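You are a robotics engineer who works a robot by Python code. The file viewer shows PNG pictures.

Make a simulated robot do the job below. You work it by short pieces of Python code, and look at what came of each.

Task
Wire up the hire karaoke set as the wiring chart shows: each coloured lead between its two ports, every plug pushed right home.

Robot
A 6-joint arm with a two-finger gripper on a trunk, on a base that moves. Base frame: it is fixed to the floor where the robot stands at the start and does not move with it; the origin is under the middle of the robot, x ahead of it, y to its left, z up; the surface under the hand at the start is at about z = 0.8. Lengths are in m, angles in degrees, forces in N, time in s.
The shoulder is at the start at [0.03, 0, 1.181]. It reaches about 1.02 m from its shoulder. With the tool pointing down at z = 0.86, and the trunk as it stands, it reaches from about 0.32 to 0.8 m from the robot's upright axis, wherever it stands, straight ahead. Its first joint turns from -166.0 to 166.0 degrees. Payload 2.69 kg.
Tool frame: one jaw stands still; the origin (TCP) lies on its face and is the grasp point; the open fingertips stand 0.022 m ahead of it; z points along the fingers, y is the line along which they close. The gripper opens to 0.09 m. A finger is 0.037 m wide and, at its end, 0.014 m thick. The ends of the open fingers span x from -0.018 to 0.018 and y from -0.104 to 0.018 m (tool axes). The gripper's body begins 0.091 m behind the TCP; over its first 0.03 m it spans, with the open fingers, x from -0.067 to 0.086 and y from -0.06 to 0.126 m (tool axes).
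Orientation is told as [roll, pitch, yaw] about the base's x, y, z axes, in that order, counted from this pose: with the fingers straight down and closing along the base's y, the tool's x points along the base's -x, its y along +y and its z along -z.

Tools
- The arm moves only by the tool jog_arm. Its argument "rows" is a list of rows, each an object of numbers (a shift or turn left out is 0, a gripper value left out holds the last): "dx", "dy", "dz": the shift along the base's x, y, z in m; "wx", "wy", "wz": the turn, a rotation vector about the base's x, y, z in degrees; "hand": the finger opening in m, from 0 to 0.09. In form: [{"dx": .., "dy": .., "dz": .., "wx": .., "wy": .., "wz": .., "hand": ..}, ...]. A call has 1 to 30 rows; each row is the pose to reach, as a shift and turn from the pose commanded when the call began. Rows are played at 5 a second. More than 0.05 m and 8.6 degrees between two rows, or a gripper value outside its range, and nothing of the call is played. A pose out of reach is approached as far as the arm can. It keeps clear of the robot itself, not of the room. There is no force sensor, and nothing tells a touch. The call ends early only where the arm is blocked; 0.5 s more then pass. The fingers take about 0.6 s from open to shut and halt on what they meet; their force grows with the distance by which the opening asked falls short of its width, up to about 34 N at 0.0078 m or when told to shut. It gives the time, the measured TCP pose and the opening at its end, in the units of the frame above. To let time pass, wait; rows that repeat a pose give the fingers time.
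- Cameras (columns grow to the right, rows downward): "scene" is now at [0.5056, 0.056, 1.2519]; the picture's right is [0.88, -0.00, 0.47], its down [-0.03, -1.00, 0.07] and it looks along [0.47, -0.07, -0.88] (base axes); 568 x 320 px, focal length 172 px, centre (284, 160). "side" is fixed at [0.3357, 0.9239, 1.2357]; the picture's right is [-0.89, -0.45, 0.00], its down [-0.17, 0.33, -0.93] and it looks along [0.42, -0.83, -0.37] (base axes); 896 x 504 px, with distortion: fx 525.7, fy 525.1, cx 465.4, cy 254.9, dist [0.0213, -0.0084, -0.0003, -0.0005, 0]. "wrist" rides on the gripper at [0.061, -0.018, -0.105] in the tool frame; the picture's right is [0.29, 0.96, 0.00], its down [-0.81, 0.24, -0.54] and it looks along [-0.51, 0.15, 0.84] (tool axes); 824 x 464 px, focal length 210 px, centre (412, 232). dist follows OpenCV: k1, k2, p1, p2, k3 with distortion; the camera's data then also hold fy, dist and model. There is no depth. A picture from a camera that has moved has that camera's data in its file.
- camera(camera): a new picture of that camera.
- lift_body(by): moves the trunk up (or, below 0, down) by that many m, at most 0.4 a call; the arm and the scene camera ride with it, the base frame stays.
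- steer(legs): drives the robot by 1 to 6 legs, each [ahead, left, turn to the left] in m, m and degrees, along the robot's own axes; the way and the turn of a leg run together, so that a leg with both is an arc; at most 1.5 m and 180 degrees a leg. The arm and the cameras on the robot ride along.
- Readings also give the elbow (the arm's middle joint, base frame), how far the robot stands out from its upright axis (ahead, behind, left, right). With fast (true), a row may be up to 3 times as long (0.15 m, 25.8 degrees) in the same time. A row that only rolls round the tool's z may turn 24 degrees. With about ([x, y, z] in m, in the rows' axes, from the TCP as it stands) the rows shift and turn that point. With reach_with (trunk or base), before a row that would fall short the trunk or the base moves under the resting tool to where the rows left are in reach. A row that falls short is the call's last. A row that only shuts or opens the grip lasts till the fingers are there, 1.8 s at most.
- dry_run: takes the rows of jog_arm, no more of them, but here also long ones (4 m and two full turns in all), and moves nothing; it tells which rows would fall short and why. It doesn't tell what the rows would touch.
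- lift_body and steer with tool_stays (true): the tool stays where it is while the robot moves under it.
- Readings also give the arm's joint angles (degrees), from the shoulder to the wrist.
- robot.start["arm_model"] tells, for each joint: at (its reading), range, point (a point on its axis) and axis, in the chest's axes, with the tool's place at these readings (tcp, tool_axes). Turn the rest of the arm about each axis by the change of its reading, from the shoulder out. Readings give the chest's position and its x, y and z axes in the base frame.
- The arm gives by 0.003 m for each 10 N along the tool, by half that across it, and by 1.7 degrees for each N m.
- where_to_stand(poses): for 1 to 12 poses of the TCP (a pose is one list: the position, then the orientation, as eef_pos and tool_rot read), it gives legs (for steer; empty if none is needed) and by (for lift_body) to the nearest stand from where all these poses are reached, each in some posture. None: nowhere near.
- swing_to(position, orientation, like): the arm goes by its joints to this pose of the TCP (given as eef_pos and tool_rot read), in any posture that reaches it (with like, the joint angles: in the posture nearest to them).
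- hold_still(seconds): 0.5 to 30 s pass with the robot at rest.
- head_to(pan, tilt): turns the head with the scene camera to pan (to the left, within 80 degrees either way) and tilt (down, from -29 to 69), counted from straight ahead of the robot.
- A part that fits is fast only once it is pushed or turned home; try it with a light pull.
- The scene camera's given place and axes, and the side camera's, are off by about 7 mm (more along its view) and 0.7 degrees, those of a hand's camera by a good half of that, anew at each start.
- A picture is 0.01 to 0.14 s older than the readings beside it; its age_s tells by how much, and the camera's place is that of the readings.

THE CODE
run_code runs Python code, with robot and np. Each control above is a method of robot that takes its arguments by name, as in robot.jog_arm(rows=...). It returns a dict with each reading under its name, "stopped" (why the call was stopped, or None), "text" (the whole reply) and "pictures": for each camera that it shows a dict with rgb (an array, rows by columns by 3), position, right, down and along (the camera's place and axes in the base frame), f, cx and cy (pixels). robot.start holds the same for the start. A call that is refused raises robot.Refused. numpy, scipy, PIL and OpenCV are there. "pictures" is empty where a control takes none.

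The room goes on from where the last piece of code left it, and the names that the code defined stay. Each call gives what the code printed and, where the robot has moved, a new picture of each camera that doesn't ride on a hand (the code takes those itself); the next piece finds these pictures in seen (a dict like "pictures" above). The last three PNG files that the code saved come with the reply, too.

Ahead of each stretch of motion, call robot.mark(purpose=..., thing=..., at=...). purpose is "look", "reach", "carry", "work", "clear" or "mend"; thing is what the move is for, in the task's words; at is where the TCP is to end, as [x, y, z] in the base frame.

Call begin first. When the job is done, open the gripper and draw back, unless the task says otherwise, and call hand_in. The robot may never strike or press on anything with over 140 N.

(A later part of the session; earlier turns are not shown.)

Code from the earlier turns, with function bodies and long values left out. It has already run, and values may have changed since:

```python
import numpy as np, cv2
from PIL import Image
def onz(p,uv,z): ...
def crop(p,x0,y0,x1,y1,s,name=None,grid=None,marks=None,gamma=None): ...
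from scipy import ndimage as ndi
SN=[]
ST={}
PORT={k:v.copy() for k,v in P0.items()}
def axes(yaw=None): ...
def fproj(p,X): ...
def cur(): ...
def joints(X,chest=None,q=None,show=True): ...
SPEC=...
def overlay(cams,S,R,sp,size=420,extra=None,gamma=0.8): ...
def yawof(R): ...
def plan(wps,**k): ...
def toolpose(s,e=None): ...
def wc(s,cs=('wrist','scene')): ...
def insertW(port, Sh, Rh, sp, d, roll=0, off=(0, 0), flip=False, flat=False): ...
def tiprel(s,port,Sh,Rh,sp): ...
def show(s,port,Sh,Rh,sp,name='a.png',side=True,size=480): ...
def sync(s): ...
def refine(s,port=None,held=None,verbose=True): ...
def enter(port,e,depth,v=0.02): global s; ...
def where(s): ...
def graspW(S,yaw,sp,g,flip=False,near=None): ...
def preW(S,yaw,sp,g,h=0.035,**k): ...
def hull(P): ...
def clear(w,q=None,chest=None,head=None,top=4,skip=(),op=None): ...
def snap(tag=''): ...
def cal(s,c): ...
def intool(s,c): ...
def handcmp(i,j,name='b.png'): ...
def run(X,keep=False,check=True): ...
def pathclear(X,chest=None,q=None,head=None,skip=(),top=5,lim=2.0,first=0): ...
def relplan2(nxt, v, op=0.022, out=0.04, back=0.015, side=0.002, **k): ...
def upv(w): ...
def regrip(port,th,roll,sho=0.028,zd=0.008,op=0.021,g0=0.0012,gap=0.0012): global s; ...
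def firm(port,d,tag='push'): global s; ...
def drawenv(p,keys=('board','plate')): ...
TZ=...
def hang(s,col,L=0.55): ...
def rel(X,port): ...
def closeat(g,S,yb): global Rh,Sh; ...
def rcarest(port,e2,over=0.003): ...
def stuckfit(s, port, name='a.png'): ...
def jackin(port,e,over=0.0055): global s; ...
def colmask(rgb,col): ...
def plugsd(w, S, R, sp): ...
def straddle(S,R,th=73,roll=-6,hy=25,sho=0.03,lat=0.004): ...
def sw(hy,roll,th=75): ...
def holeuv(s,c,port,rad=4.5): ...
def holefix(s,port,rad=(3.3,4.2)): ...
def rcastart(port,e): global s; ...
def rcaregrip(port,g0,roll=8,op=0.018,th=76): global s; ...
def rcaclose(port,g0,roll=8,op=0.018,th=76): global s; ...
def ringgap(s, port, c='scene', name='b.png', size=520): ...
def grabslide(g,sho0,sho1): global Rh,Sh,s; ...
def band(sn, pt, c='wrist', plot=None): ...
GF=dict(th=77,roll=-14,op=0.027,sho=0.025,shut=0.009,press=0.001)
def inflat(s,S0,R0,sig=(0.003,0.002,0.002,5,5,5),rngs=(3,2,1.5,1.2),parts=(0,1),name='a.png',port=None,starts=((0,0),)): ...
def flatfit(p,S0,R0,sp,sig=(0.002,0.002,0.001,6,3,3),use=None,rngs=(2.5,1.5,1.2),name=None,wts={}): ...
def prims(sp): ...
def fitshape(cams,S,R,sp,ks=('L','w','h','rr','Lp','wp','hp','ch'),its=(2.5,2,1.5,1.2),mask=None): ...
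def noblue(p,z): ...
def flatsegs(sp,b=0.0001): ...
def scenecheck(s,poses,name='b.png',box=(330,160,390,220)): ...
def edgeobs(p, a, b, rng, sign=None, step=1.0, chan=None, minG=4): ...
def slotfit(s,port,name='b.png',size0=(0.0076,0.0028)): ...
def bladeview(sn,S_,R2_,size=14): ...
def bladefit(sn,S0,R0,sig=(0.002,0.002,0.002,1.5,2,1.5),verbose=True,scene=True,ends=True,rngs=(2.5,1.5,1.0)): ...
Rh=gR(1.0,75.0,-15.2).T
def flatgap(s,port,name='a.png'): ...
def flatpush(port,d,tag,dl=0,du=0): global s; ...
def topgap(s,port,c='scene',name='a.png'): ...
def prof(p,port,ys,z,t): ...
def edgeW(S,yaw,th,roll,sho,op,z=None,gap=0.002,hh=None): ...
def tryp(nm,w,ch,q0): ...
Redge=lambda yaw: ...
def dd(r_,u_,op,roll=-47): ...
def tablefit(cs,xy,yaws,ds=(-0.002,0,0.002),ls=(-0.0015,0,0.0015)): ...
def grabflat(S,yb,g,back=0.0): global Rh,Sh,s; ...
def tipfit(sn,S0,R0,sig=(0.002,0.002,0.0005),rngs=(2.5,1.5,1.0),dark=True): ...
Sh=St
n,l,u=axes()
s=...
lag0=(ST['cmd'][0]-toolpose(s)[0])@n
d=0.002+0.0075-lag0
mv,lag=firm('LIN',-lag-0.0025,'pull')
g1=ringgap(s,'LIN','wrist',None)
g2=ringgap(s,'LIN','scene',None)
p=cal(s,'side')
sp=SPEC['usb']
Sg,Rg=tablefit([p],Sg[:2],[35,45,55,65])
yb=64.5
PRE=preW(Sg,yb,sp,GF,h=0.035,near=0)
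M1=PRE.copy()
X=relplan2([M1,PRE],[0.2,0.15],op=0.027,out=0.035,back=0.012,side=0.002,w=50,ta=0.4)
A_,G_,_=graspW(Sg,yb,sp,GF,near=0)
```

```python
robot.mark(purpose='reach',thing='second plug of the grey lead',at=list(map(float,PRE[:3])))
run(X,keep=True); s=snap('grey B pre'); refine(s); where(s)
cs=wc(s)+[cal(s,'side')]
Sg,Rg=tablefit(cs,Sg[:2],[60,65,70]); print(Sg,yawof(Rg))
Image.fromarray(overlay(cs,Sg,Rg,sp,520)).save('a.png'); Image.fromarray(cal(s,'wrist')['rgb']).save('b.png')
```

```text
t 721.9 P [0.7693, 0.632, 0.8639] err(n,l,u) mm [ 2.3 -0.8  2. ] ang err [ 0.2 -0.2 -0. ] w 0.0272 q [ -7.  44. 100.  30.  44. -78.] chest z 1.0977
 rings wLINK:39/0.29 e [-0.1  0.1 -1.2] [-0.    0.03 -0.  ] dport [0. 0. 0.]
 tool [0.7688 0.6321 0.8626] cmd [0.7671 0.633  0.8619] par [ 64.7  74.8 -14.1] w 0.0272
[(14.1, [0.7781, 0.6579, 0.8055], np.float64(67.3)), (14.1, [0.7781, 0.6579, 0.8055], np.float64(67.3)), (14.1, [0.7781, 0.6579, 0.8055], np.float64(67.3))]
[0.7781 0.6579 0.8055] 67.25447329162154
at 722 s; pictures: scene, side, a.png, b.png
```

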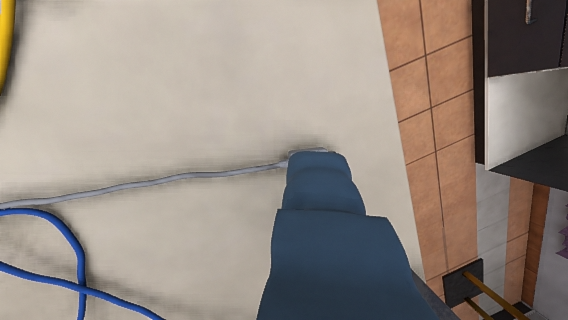

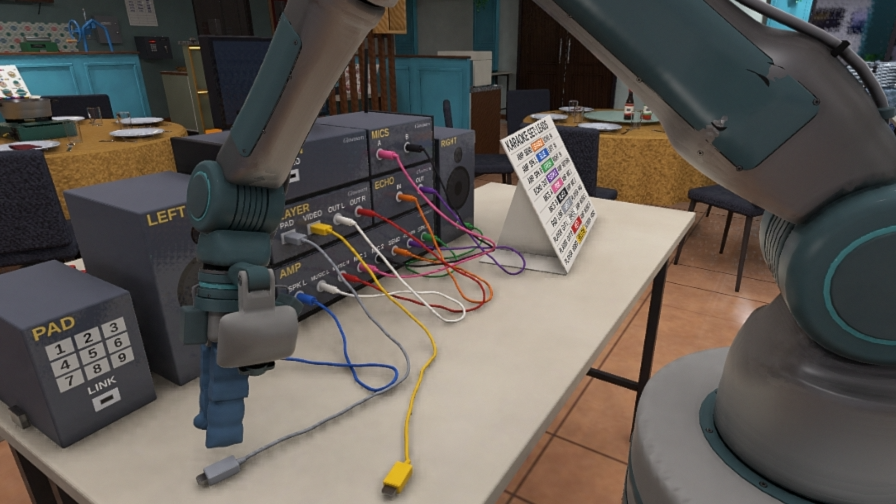

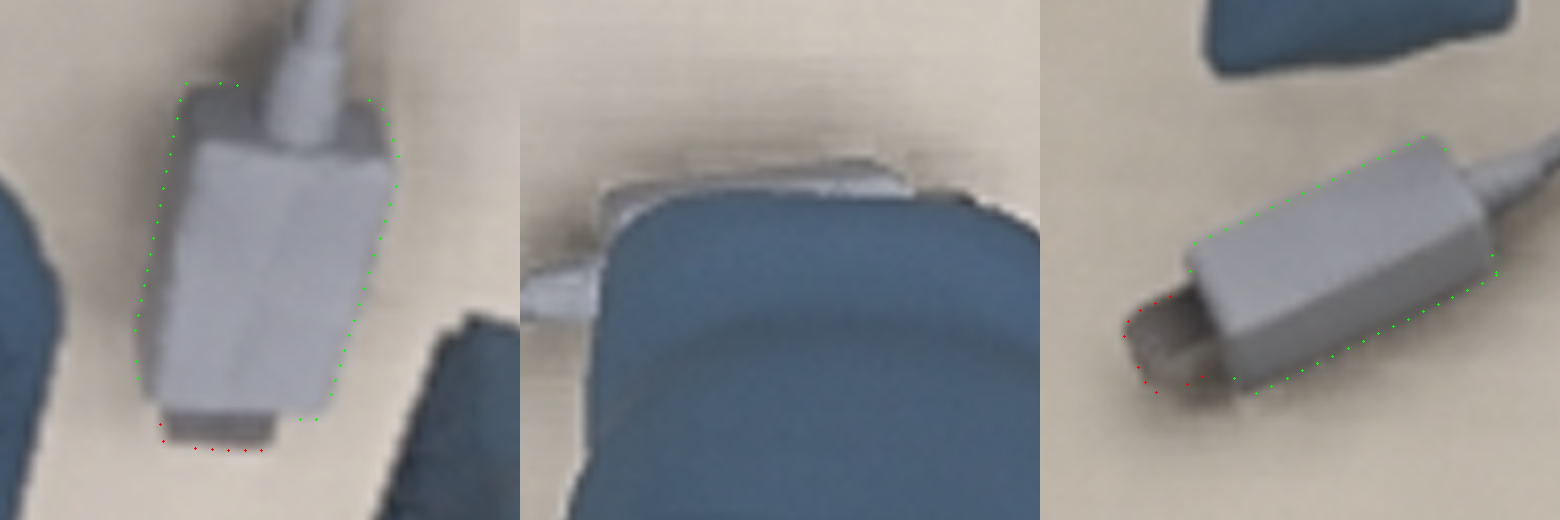

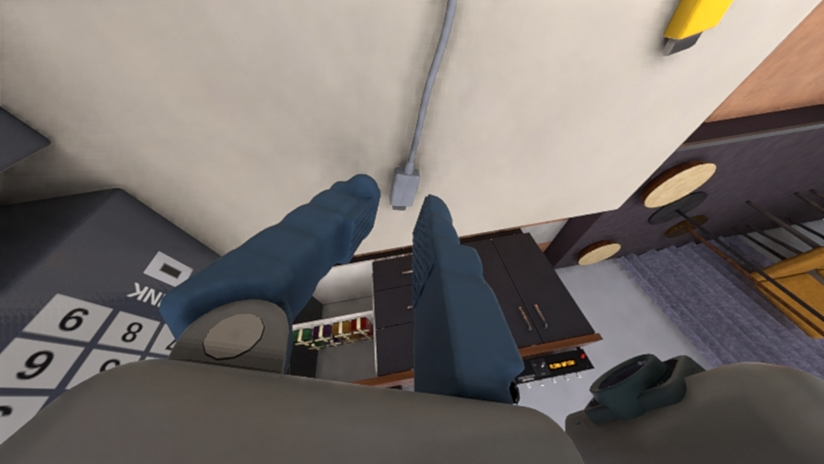

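```python
yb=yawof(Rg); A_,G_,_=graspW(Sg,yb,sp,GF,near=ST['yaw'])
robot.mark(purpose='reach',thing='second plug of the grey lead',at=list(map(float,G_[:3])))
grabflat(Sg,yb,GF)
Sh0,Rh0=Sh.copy(),Rh.copy()
Sh=tipfit(s,Sh+Rh[:,0]*0.0006,Rh); print(Sh*1000)
show(s,None,Sh,Rh,sp,'b.png'); bladeview(s,Sh,Rh)
```

```text
rows 11 ok True qmin [ -7.  44.  99.  30.  41. -82.] qmax [ -7.  48. 100.  31.  44. -78.] step [0. 1. 0. 0. 1. 2.] end [ -7.  48.  99.  31.  41. -82.] err 0.0
 clear [(108.5, 'body', 'pad', 0), (108.6, 'body', 'spkL', 0), (118.3, 'body', 'LIN', 6), (119.3, 'j5', 'spkL', 6), (124.8, 'mov', 'pad', 0)]
t 724.3 P [0.7593, 0.6352, 0.8251] err(n,l,u) mm [-1.5 -0.2  1. ] ang err [-0.1 -0.   0.4] w 0.0182 q [ -8.  47. 100.  32.  40. -82.] chest z 1.0977
 tool [0.7596 0.6359 0.8245] cmd [0.7609 0.6353 0.8241] par [ 67.1  75.  -13.6] w 0.0182
 nominal [-22.3 -10.6  22.6] [ -0.1  75.  -13.6]
 tipfit d [-0.36 -0.63 -0.22] {'ends': (16, -0.24), 'stip': (6, 0.1), 'stop': (4, -0.1), 'tip': (10, -0.22)} tip [-31.63 -11.24  25.16]
[-22.5566 -11.2656  22.7179]
at 724 s; pictures: scene, side, b.png
```

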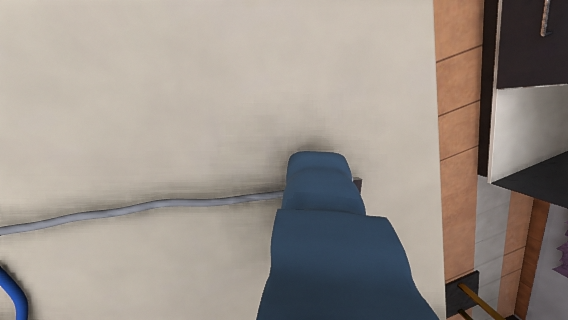

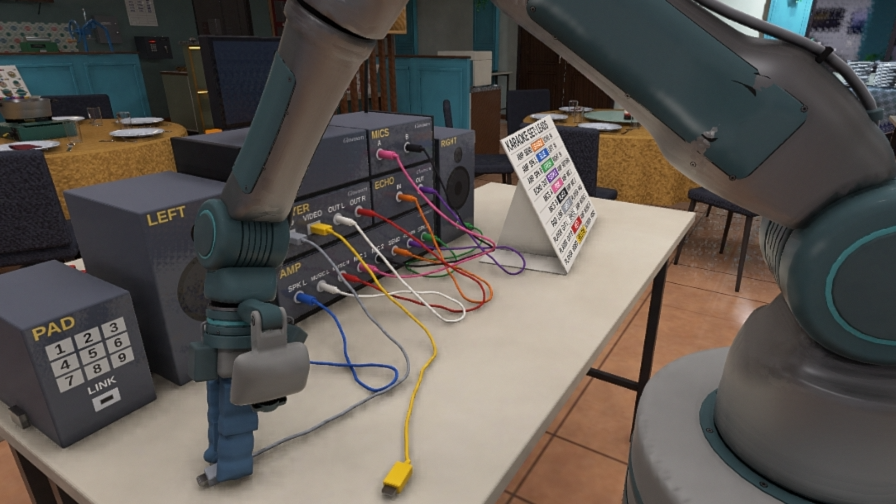

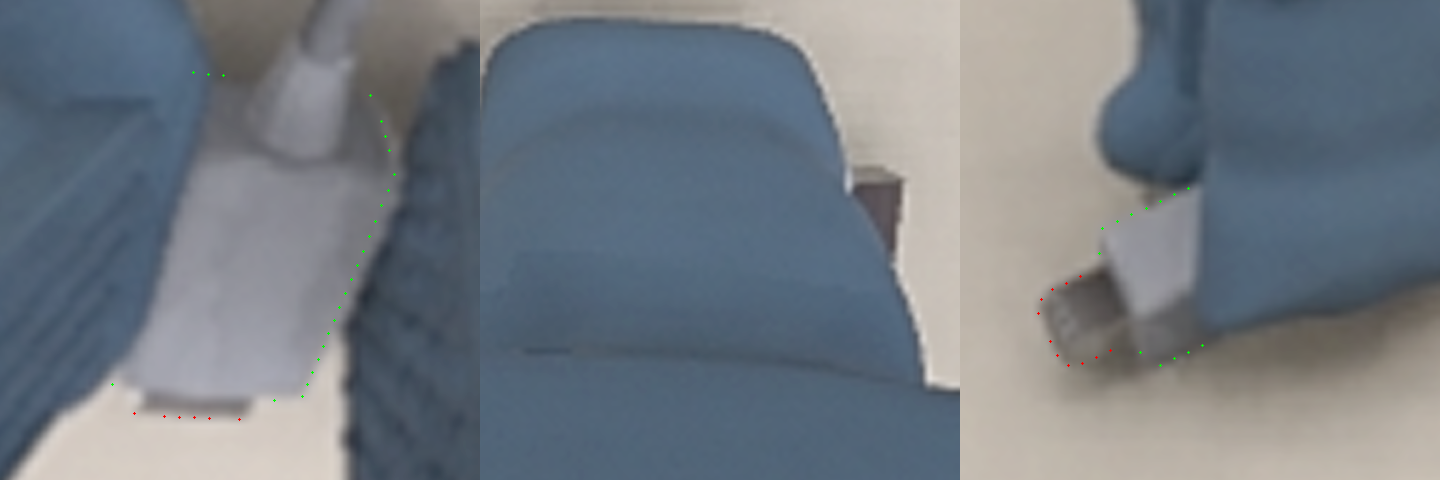

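```python
Image.fromarray(bladeview(s,Sh,Rh)).save('a.png')
port='LINK'
I1=insertW(port,Sh,Rh,sp,-0.045,flat=True); I2=insertW(port,Sh,Rh,sp,-0.007,flat=True); IH=insertW(port,Sh,Rh,sp,0.012,flat=True)
print(I1.round(4),I2.round(4)); print(clear(IH,skip=(),top=5,op=0.018))
c=cur()[0]; L1=c.copy(); L1[2]+=0.03; L1[3]-=4
M=I1.copy(); M[:3]+=np.array([-0.055,-0.005,0.02]); M[3]=22
sync(s)
X=plan([L1,M,I1,I2],v=[0.1,0.16,0.14,0.07],w=50,ta=0.4); X[:,6]=0.008
print(X.round(3)); print(pathclear(X,first=2,skip=()))
```

```text
[  0.8799   0.6595   0.8545  -5.5856  74.9763 -13.6499      nan] [  0.9177   0.6559   0.8545  -5.5856  74.9763 -13.6499      nan]
[(2.5, 'fix', 'pad'), (5.3, 'teal', 'pad'), (6.3, 'mov', 'pad'), (19.5, 'head', 'pad'), (22.3, 'body', 'pad')]
[[  0.76    0.636   0.829  66.482  74.98  -13.707   0.008]
 [  0.761   0.636   0.843  64.078  74.991 -13.862   0.008]
 [  0.77    0.638   0.856  57.721  74.996 -13.937   0.008]
 [  0.784   0.642   0.862  48.106  74.991 -13.871   0.008]
 [  0.8     0.647   0.867  38.042  74.986 -13.786   0.008]
 [  0.816   0.652   0.871  27.978  74.98  -13.704   0.008]
 [  0.833   0.655   0.87   17.914  74.977 -13.657   0.008]
 [  0.853   0.657   0.864   7.849  74.976 -13.65    0.008]
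 [  0.873   0.659   0.858  -1.117  74.976 -13.65    0.008]
 [  0.889   0.659   0.855  -5.312  74.976 -13.65    0.008]
 [  0.903   0.657   0.854  -5.586  74.976 -13.65    0.008]
 [  0.914   0.656   0.854  -5.586  74.976 -13.65    0.008]
 [  0.918   0.656   0.854  -5.586  74.976 -13.65    0.008]]
rows 13 ok True qmin [-12.  43.  84.  18.  23. -82.] qmax [ -7.  52. 101.  35.  41.   5.] step [ 1.  2.  3.  6.  3. 14.] end [-11.  52.  84.  18.  27.   5.] err 0.0
 clear [(21.5, 'fix', 'pad', 12), (24.3, 'teal', 'pad', 12), (25.5, 'mov', 'pad', 12), (31.0, 'fix', 'table', 10), (31.9, 'mov', 'table', 10)]
True
at 724 s; pictures: a.png
```

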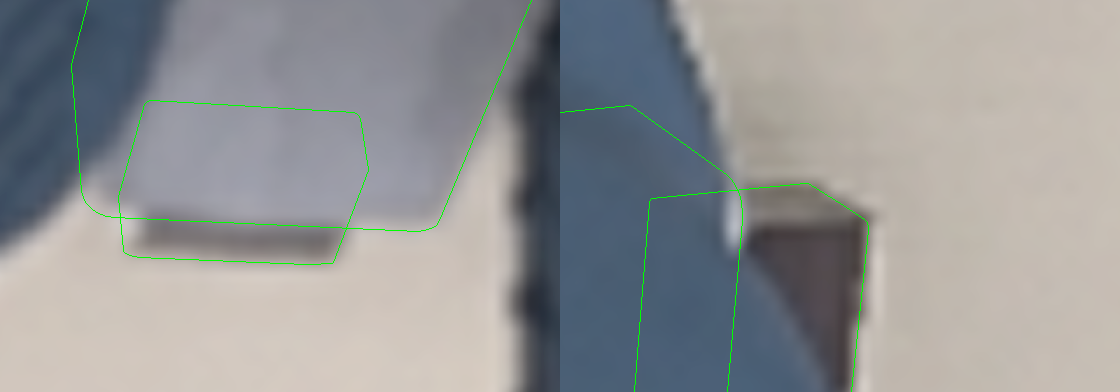

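```python
robot.mark(purpose='carry',thing='second plug of the grey lead to PAD LINK',at=list(map(float,I2[:3])))
run(X,keep=True); s=snap('LINK front'); 
Sh=tipfit(s,Sh,Rh)
refine(s,port,(Sh,Rh,sp)); where(s)
C_,xs=slotfit(s,port,size0=(0.0067,0.003)); print((C_-PORT[port])*1000,xs)
e=tiprel(s,port,Sh,Rh,sp)
show(s,port,Sh,Rh,sp,'b.png'); Image.fromarray(bladeview(s,Sh,Rh)).save('c.png')
```

```text
t 727.3 P [0.9192, 0.6542, 0.8533] err(n,l,u) mm [ 1.6 -1.6 -1.2] ang err [-0.1 -0.  -0.2] w 0.0182 q [-11.  52.  84.  18.  26.   4.] chest z 1.0977
 tipfit d [ 0.42  0.77 -0.98] {'ends': (16, -0.05), 'stip': (6, -0.01), 'stop': (5, 0.44), 'tip': (10, 0.04)} tip [-31.75 -10.73  26.36]
 rings wLINK:21/0.09 sLINK:19/0.06 e [ 0.1  0.1 -0. ] [-0.01 -0.01  0.  ] dport [-0.13 -0.12  0.03]
 tool [0.9184 0.6545 0.8534] cmd [0.9177 0.6559 0.8545] par [ -5.7  74.9 -13.8] w 0.0182
 slot rel (in,left,up) mm [-0.38 -0.62  0.07] roll 0.7 half size [6.73 2.82] n [[14, 4, 15, 4], [16, 5, 16, 5]] res 0.07
[-0.4388 -0.5796  0.0672] [-0.3819 -0.6185  0.0672  0.6791  6.7335  2.8199]
 tip rel. port (in,left,up) mm [-5.68 -0.43 -2.07] axis yaw,pitch,roll [-0.1  0.1  0.1]
at 727 s; pictures: scene, side, b.png, c.png
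```

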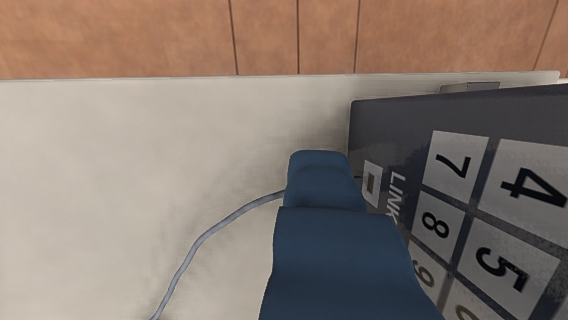

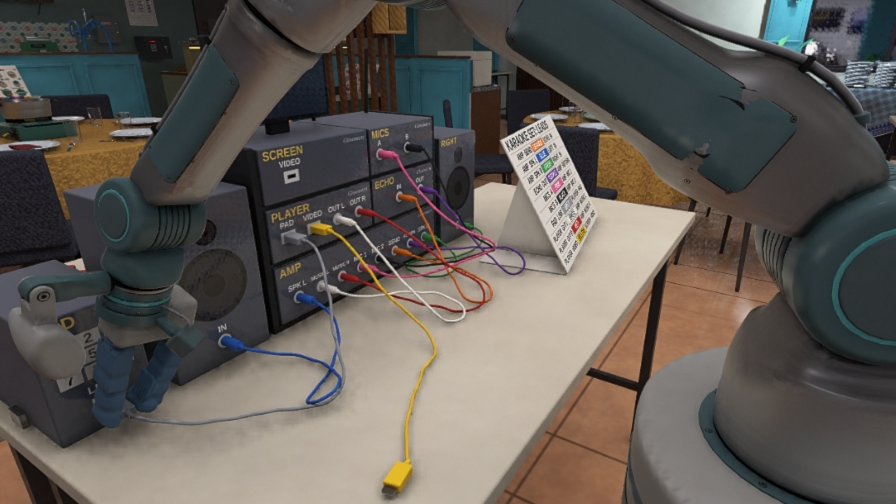

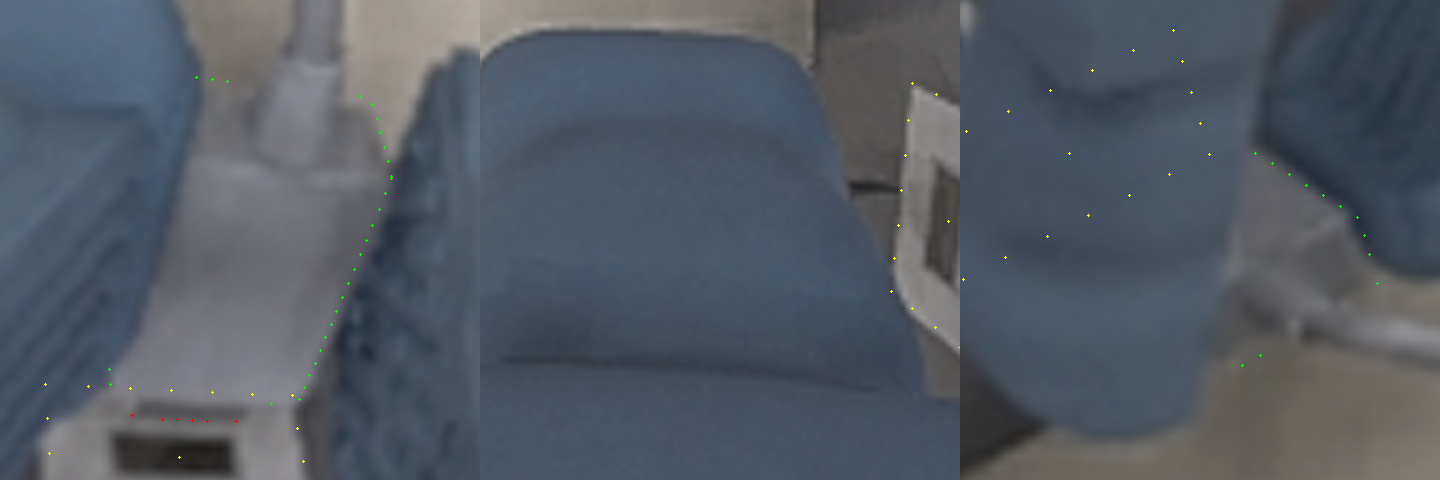

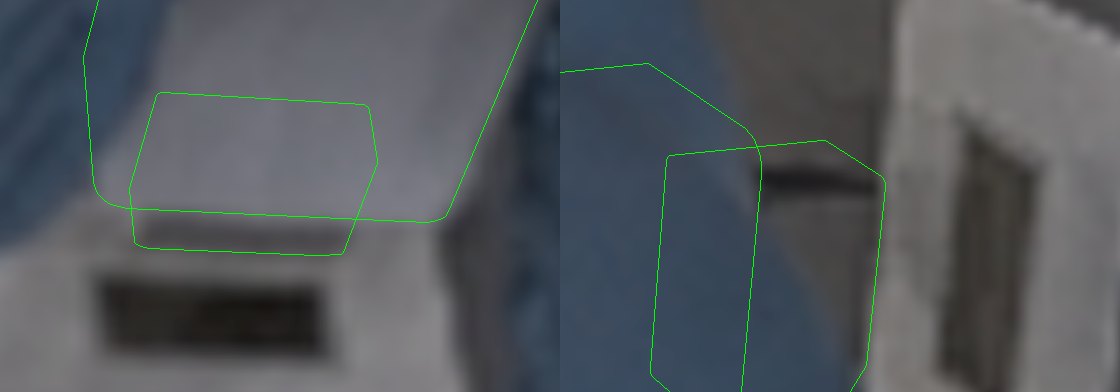

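```python
Shn=Sh.copy(); Sho=np.array([-22.5566,-11.2656,22.7179])*1e-3
sa,sb=SN[-2],SN[-1]
print(sa.get('tag'),sb.get('tag'))
A=bladeview(sa,Sho,Rh); B=bladeview(sb,Sho,Rh)
Image.fromarray(np.vstack([A,B])).save('a.png')
ims=[]
for sn in (sa,sb):
    ims.append(np.hstack([crop(intool(sn,'wrist'),365,180,435,260,8,gamma=0.7),cv2.resize(crop(intool(sn,'scene'),330,150,390,210,10,gamma=0.5),(640,640))]))
Image.fromarray(np.vstack(ims)).save('b.png')
```

```text
flat held LINK front
at 727 s; pictures: a.png, b.png
```

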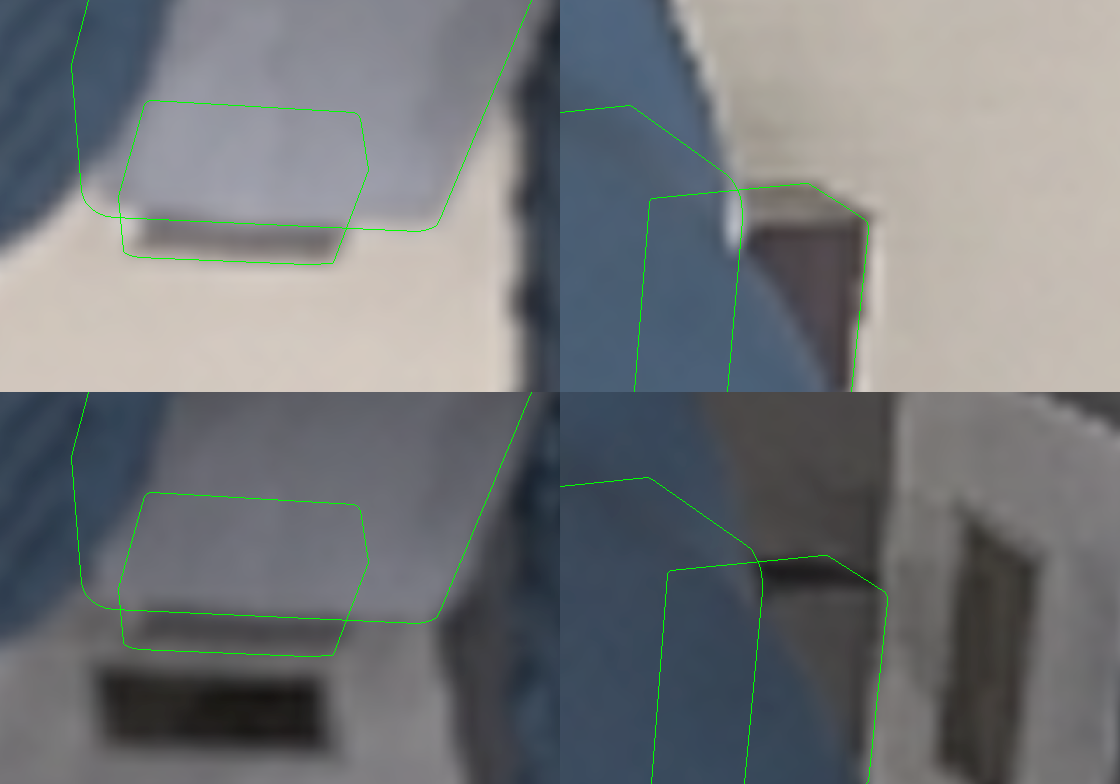

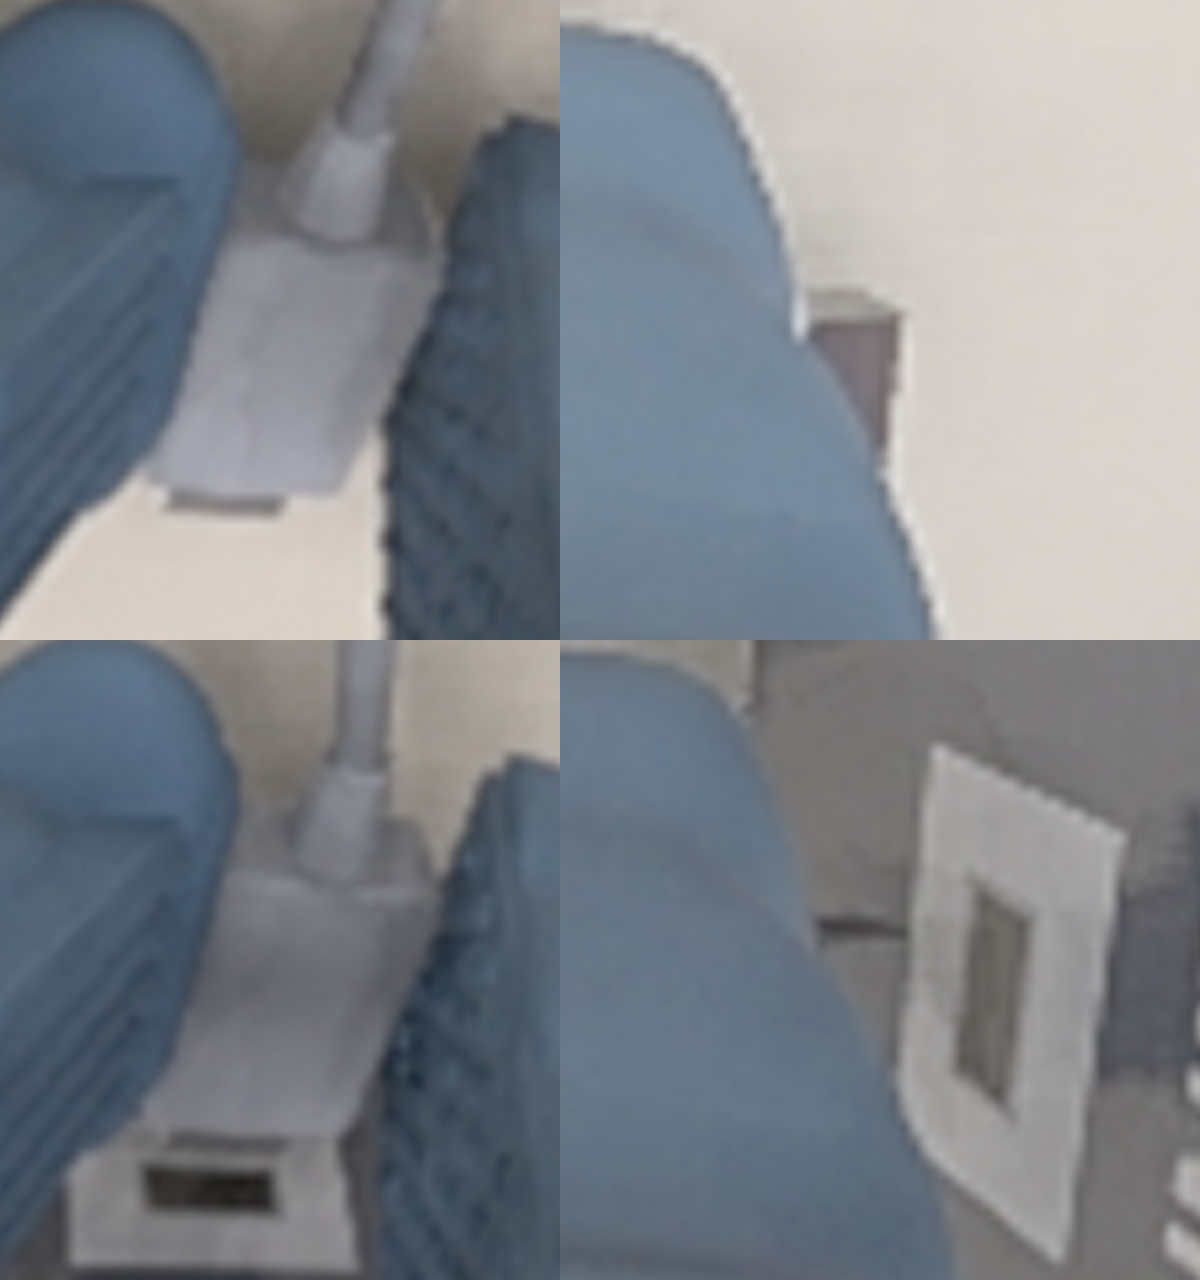

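```python
Sh=0.8*Sho+0.2*Shn
PORT[port]=C_; e=tiprel(s,port,Sh,Rh,sp)
robot.mark(purpose='work',thing='second plug of the grey lead into PAD LINK',at=list(map(float,toolpose(s)[0]+n*(-e[0]+0.0055))))
e2=enter(port,e+[0,0,-0.0002],0.0055,v=0.015)
print('lag',((ST['cmd'][0]-toolpose(s)[0])@np.c_[n,l,u]*1000).round(1))
handcmp(len(SN)-2,len(SN)-1); Image.fromarray(bladeview(s,Sh,Rh)).save('a.png')
```

```text
tip rel. port (in,left,up) mm [-5.64 -0.42 -1.36] axis yaw,pitch,roll [-0.1  0.1  0.1]
t 728.7 P [0.9269, 0.6541, 0.8538] err(n,l,u) mm [-3.5  0.2 -1.1] ang err [-0.1  0.4 -0. ] w 0.0182 q [-11.  53.  82.  18.  28.   5.] chest z 1.0977
 tip rel. port (in,left,up) mm [ 2.5  -0.18 -0.67] axis yaw,pitch,roll [-0.1 -0.2  0.2]
lag [ 3.7 -0.4  0.3]
at 729 s; pictures: scene, side, b.png, a.png
```

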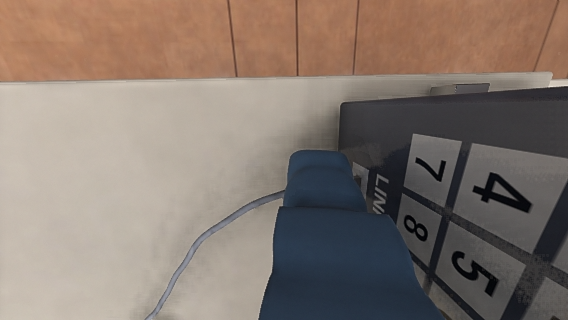

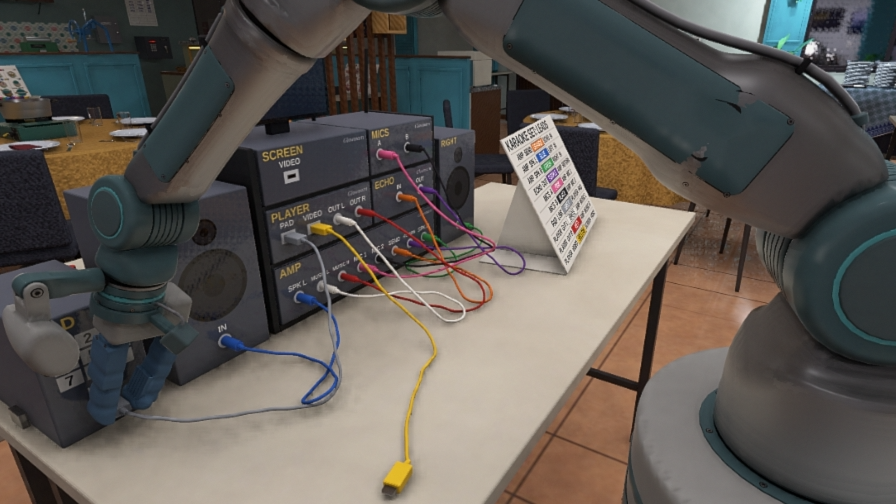

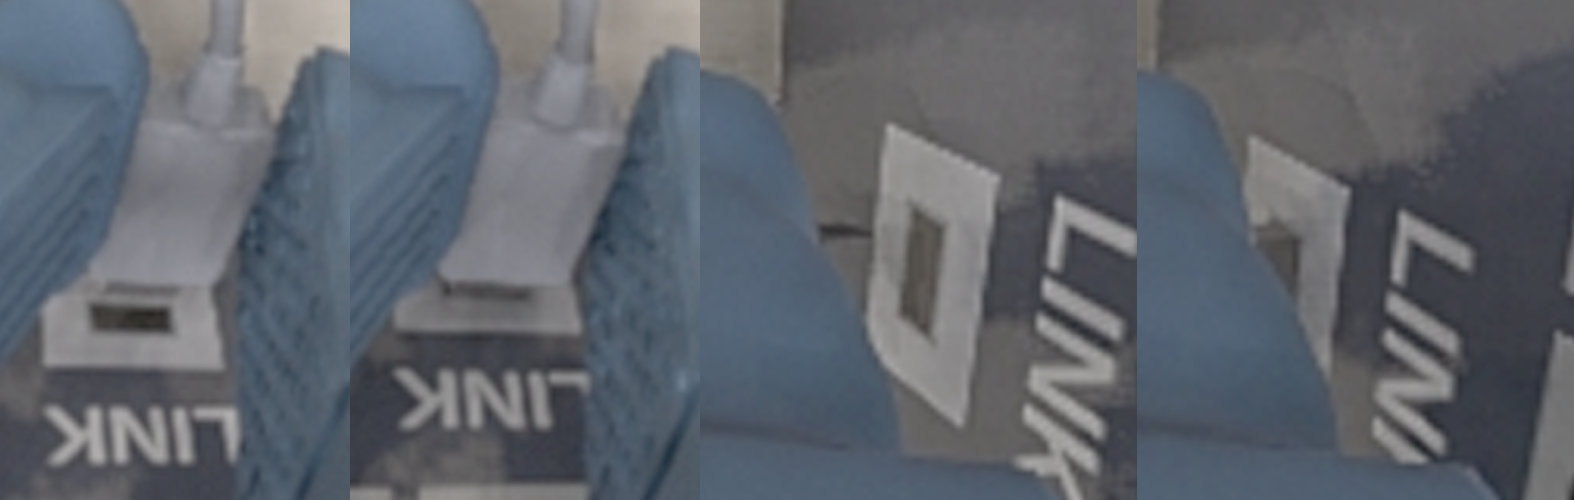

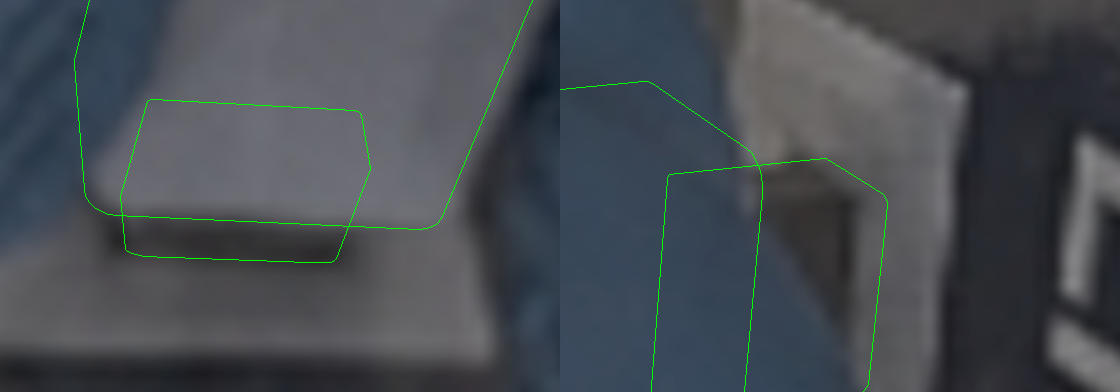

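```python
print((PORT[port]-C_)*1000); PORT[port]=C_; e2=tiprel(s,port,Sh,Rh,sp)
lag0=(ST['cmd'][0]-toolpose(s)[0])@n; d=0.009-e2[0]+0.0078-lag0; print(lag0,d)
robot.mark(purpose='work',thing='second plug of the grey lead into PAD LINK',at=list(map(float,toolpose(s)[0]+n*(0.009-e2[0]))))
mv,lag=flatpush(port,d,'home',0.0002,0.0003)
```

```text
[0.081  0.316  0.2488]
 tip rel. port (in,left,up) mm [ 2.55  0.14 -0.42] axis yaw,pitch,roll [-0.1 -0.2  0.2]
0.0036989381958069277 0.010550971775975693
 body edge at 10.60, frame edge at 9.15 mm; gap about -6.00 mm
t 729.5 P [0.9344, 0.6541, 0.855] err(n,l,u) mm [-6.5  0.7 -0.2] ang err [-0.1  0.6  0.2] w 0.0182 q [-11.  54.  79.  17.  30.   6.] chest z 1.0989
 tip rel. port (in,left,up) mm [9.45 0.58 0.29] axis yaw,pitch,roll [-0.2 -0.6  0.1]
 moved mm 7.02 cmd [ 7.2 -0.7 -0.3] 0.0182
 body edge at 13.05, frame edge at 10.35 mm; gap about -7.02 mm
at 730 s; pictures: scene, side, a.png, b.png
```

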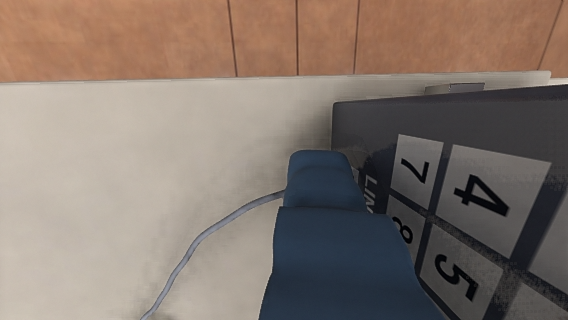

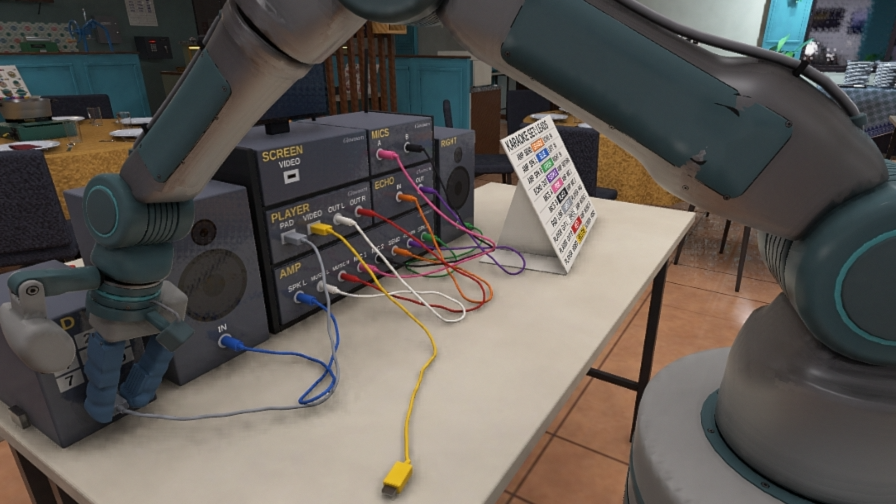

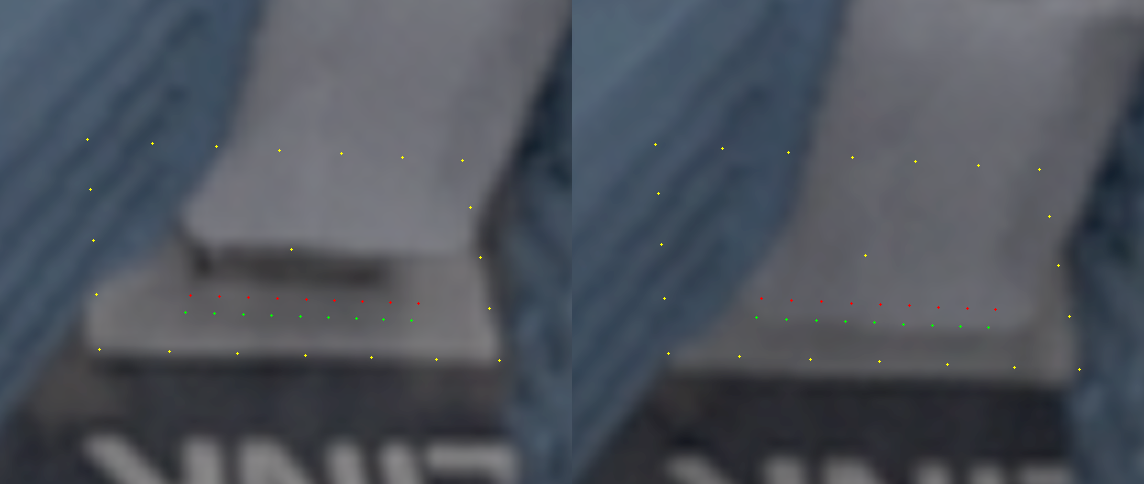

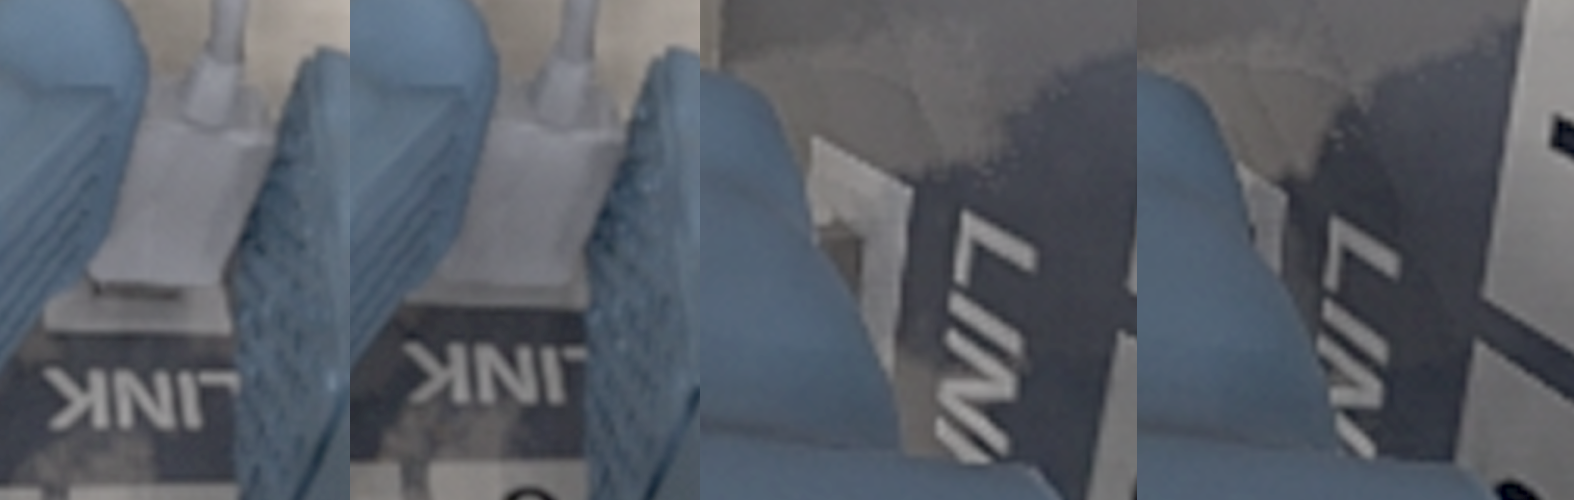

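```python
robot.mark(purpose='work',thing='grey lead plug in PAD LINK: light pull',at=list(map(float,toolpose(s)[0])))
mv,lag=flatpush(port,-lag-0.0025,'pull',0.0003,0)
```

```text
body edge at 13.05, frame edge at 10.35 mm; gap about -7.02 mm
t 730.4 P [0.9341, 0.6541, 0.8546] err(n,l,u) mm [ 2.9  0.4 -0.6] ang err [ 0.  -0.2  0. ] w 0.0182 q [-11.  53.  81.  17.  28.   5.] chest z 1.098
 tip rel. port (in,left,up) mm [9.82 0.83 0.32] axis yaw,pitch,roll [-0.1  0.2  0.2]
 moved mm 0.12 cmd [-2.6 -0.6  0.2] 0.0182
 body edge at 11.80, frame edge at 10.50 mm; gap about -5.52 mm
at 730 s; pictures: scene, side, a.png, b.png
```

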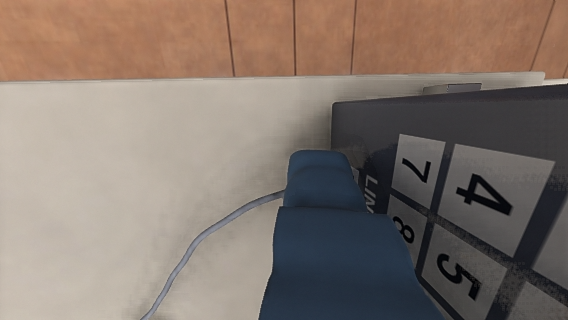

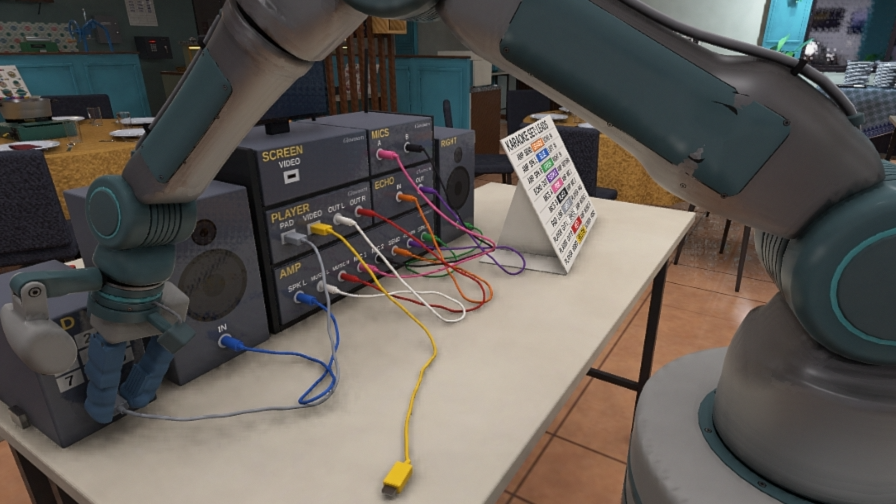

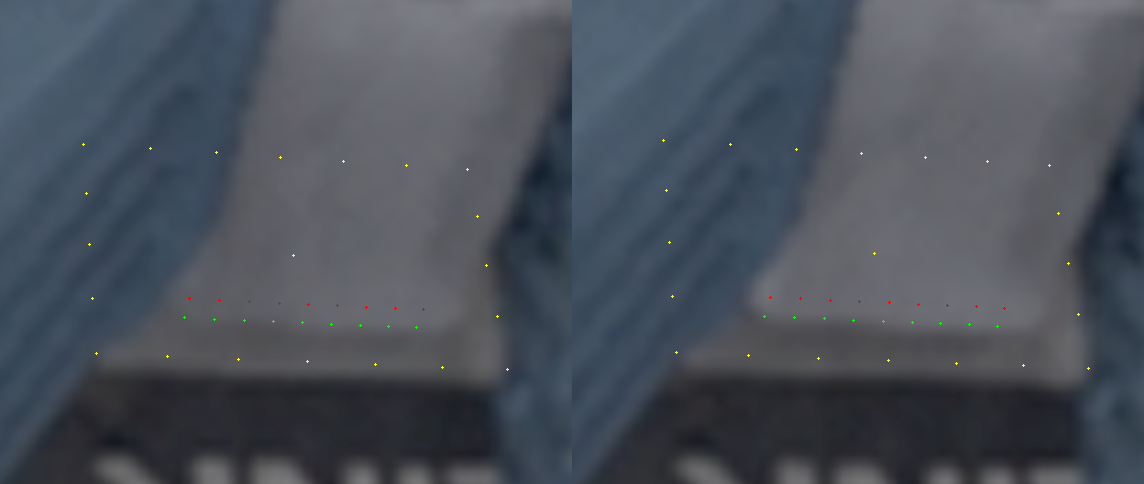

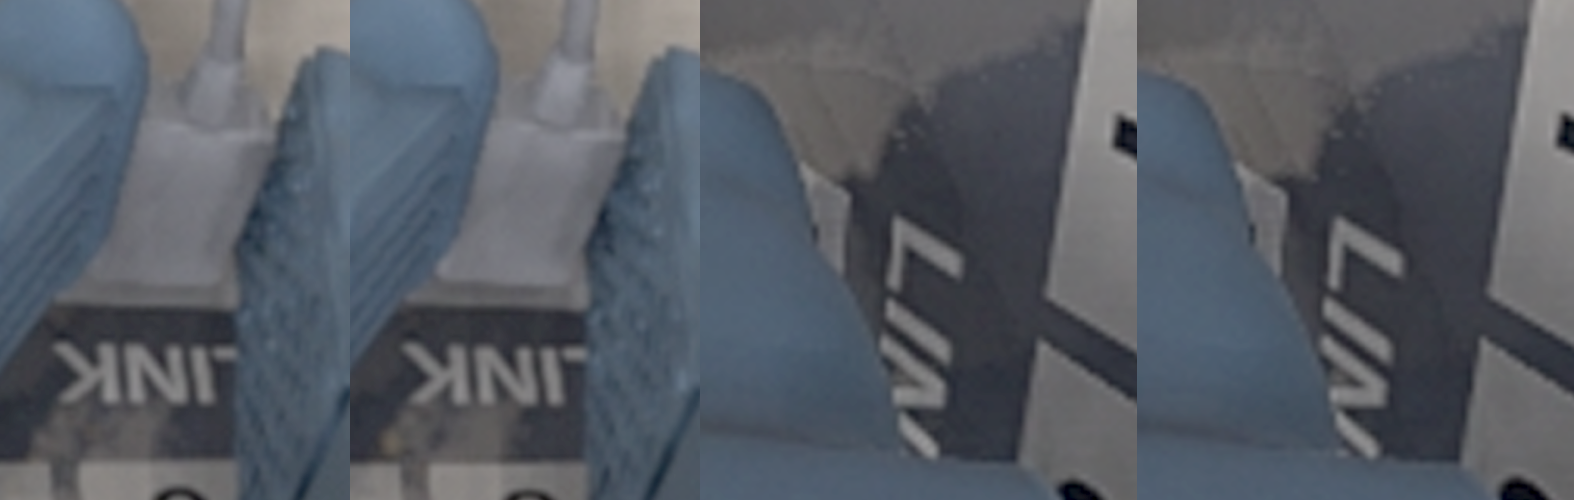

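```python
def rect(p,C,lr,ur,res=0.0002):
    n,l,u=axes(); a=np.arange(lr[1],lr[0],-res); b=np.arange(ur[1],ur[0],-res); A,B=np.meshgrid(a,b)
    uv=fproj(p,C+A.reshape(-1,1)*l+B.reshape(-1,1)*u).astype(np.float32); g=p['rgb'].astype(np.float32).mean(2)
    return cv2.remap(g,uv[:,0].reshape(A.shape),uv[:,1].reshape(A.shape),cv2.INTER_CUBIC)
def regpanel(sa,sb,C,boxes):
    # translation of the hand in sb (3 dof) that makes the panel's print agree with sa
    n,l,u=axes(); e0=sb['e'].copy()
    def nz(g): g=ndi.gaussian_filter(g,1.5); g=g-ndi.gaussian_filter(g,12); return g/g.std()
    ref={c:nz(rect(cal(sa,c),C,*boxes[c])) for c in boxes}
    def f(x):
        sb['e']=e0+np.r_[(n*x[0]+l*x[1]+u*x[2])*1e-3,0,0,0]
        return np.concatenate([(nz(rect(cal(sb,c),C,*boxes[c]))-ref[c])[::2,::2].ravel() for c in boxes])
    from scipy.optimize import minimize
    so=minimize(lambda x:np.mean(f(x)**2),np.zeros(3),method='Nelder-Mead',options=dict(initial_simplex=np.vstack([np.zeros(3),np.eye(3)*0.7]),xatol=0.01,fatol=1e-5)); f(so.x)
    ims=np.vstack([np.hstack([cv2.resize(rect(cal(q,c),C,*boxes[c]),(500,250)) for c in boxes]) for q in (sa,sb)])
    e1=sb['e'].copy(); print(' reg',so.x.round(2),'cost %.3f'%so.fun); return e1,ims
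SnP=None
bx={'wrist':((-0.014,0.022),(0.0088,0.027)),'scene':((0.002,0.022),(0.0088,0.027))}
out=[]
for i in (244,245,246):
    e0=SN[i]['e'].copy(); e1,im=regpanel(SN[243],SN[i],C_,bx); PORT['LINK']=C_; tiprel(SN[i],'LINK',Sh,Rh,sp); out.append(im)
Image.fromarray(np.clip(np.vstack(out)*1.6,0,255).astype(np.uint8)).save('a.png')
tiprel(SN[243],'LINK',Sh,Rh,sp)
```

```text
reg [0.14 0.38 0.01] cost 0.114
 tip rel. port (in,left,up) mm [ 2.69  0.52 -0.42] axis yaw,pitch,roll [-0.1 -0.2  0.2]
 reg [-0.17 -0.33 -0.89] cost 0.192
 tip rel. port (in,left,up) mm [ 9.29  0.25 -0.6 ] axis yaw,pitch,roll [-0.2 -0.6  0.1]
 reg [-0.55 -0.59 -0.79] cost 0.180
 tip rel. port (in,left,up) mm [ 9.27  0.24 -0.48] axis yaw,pitch,roll [-0.1  0.2  0.2]
 tip rel. port (in,left,up) mm [-5.64 -0.42 -1.36] axis yaw,pitch,roll [-0.1  0.1  0.1]
at 730 s; pictures: a.png
```

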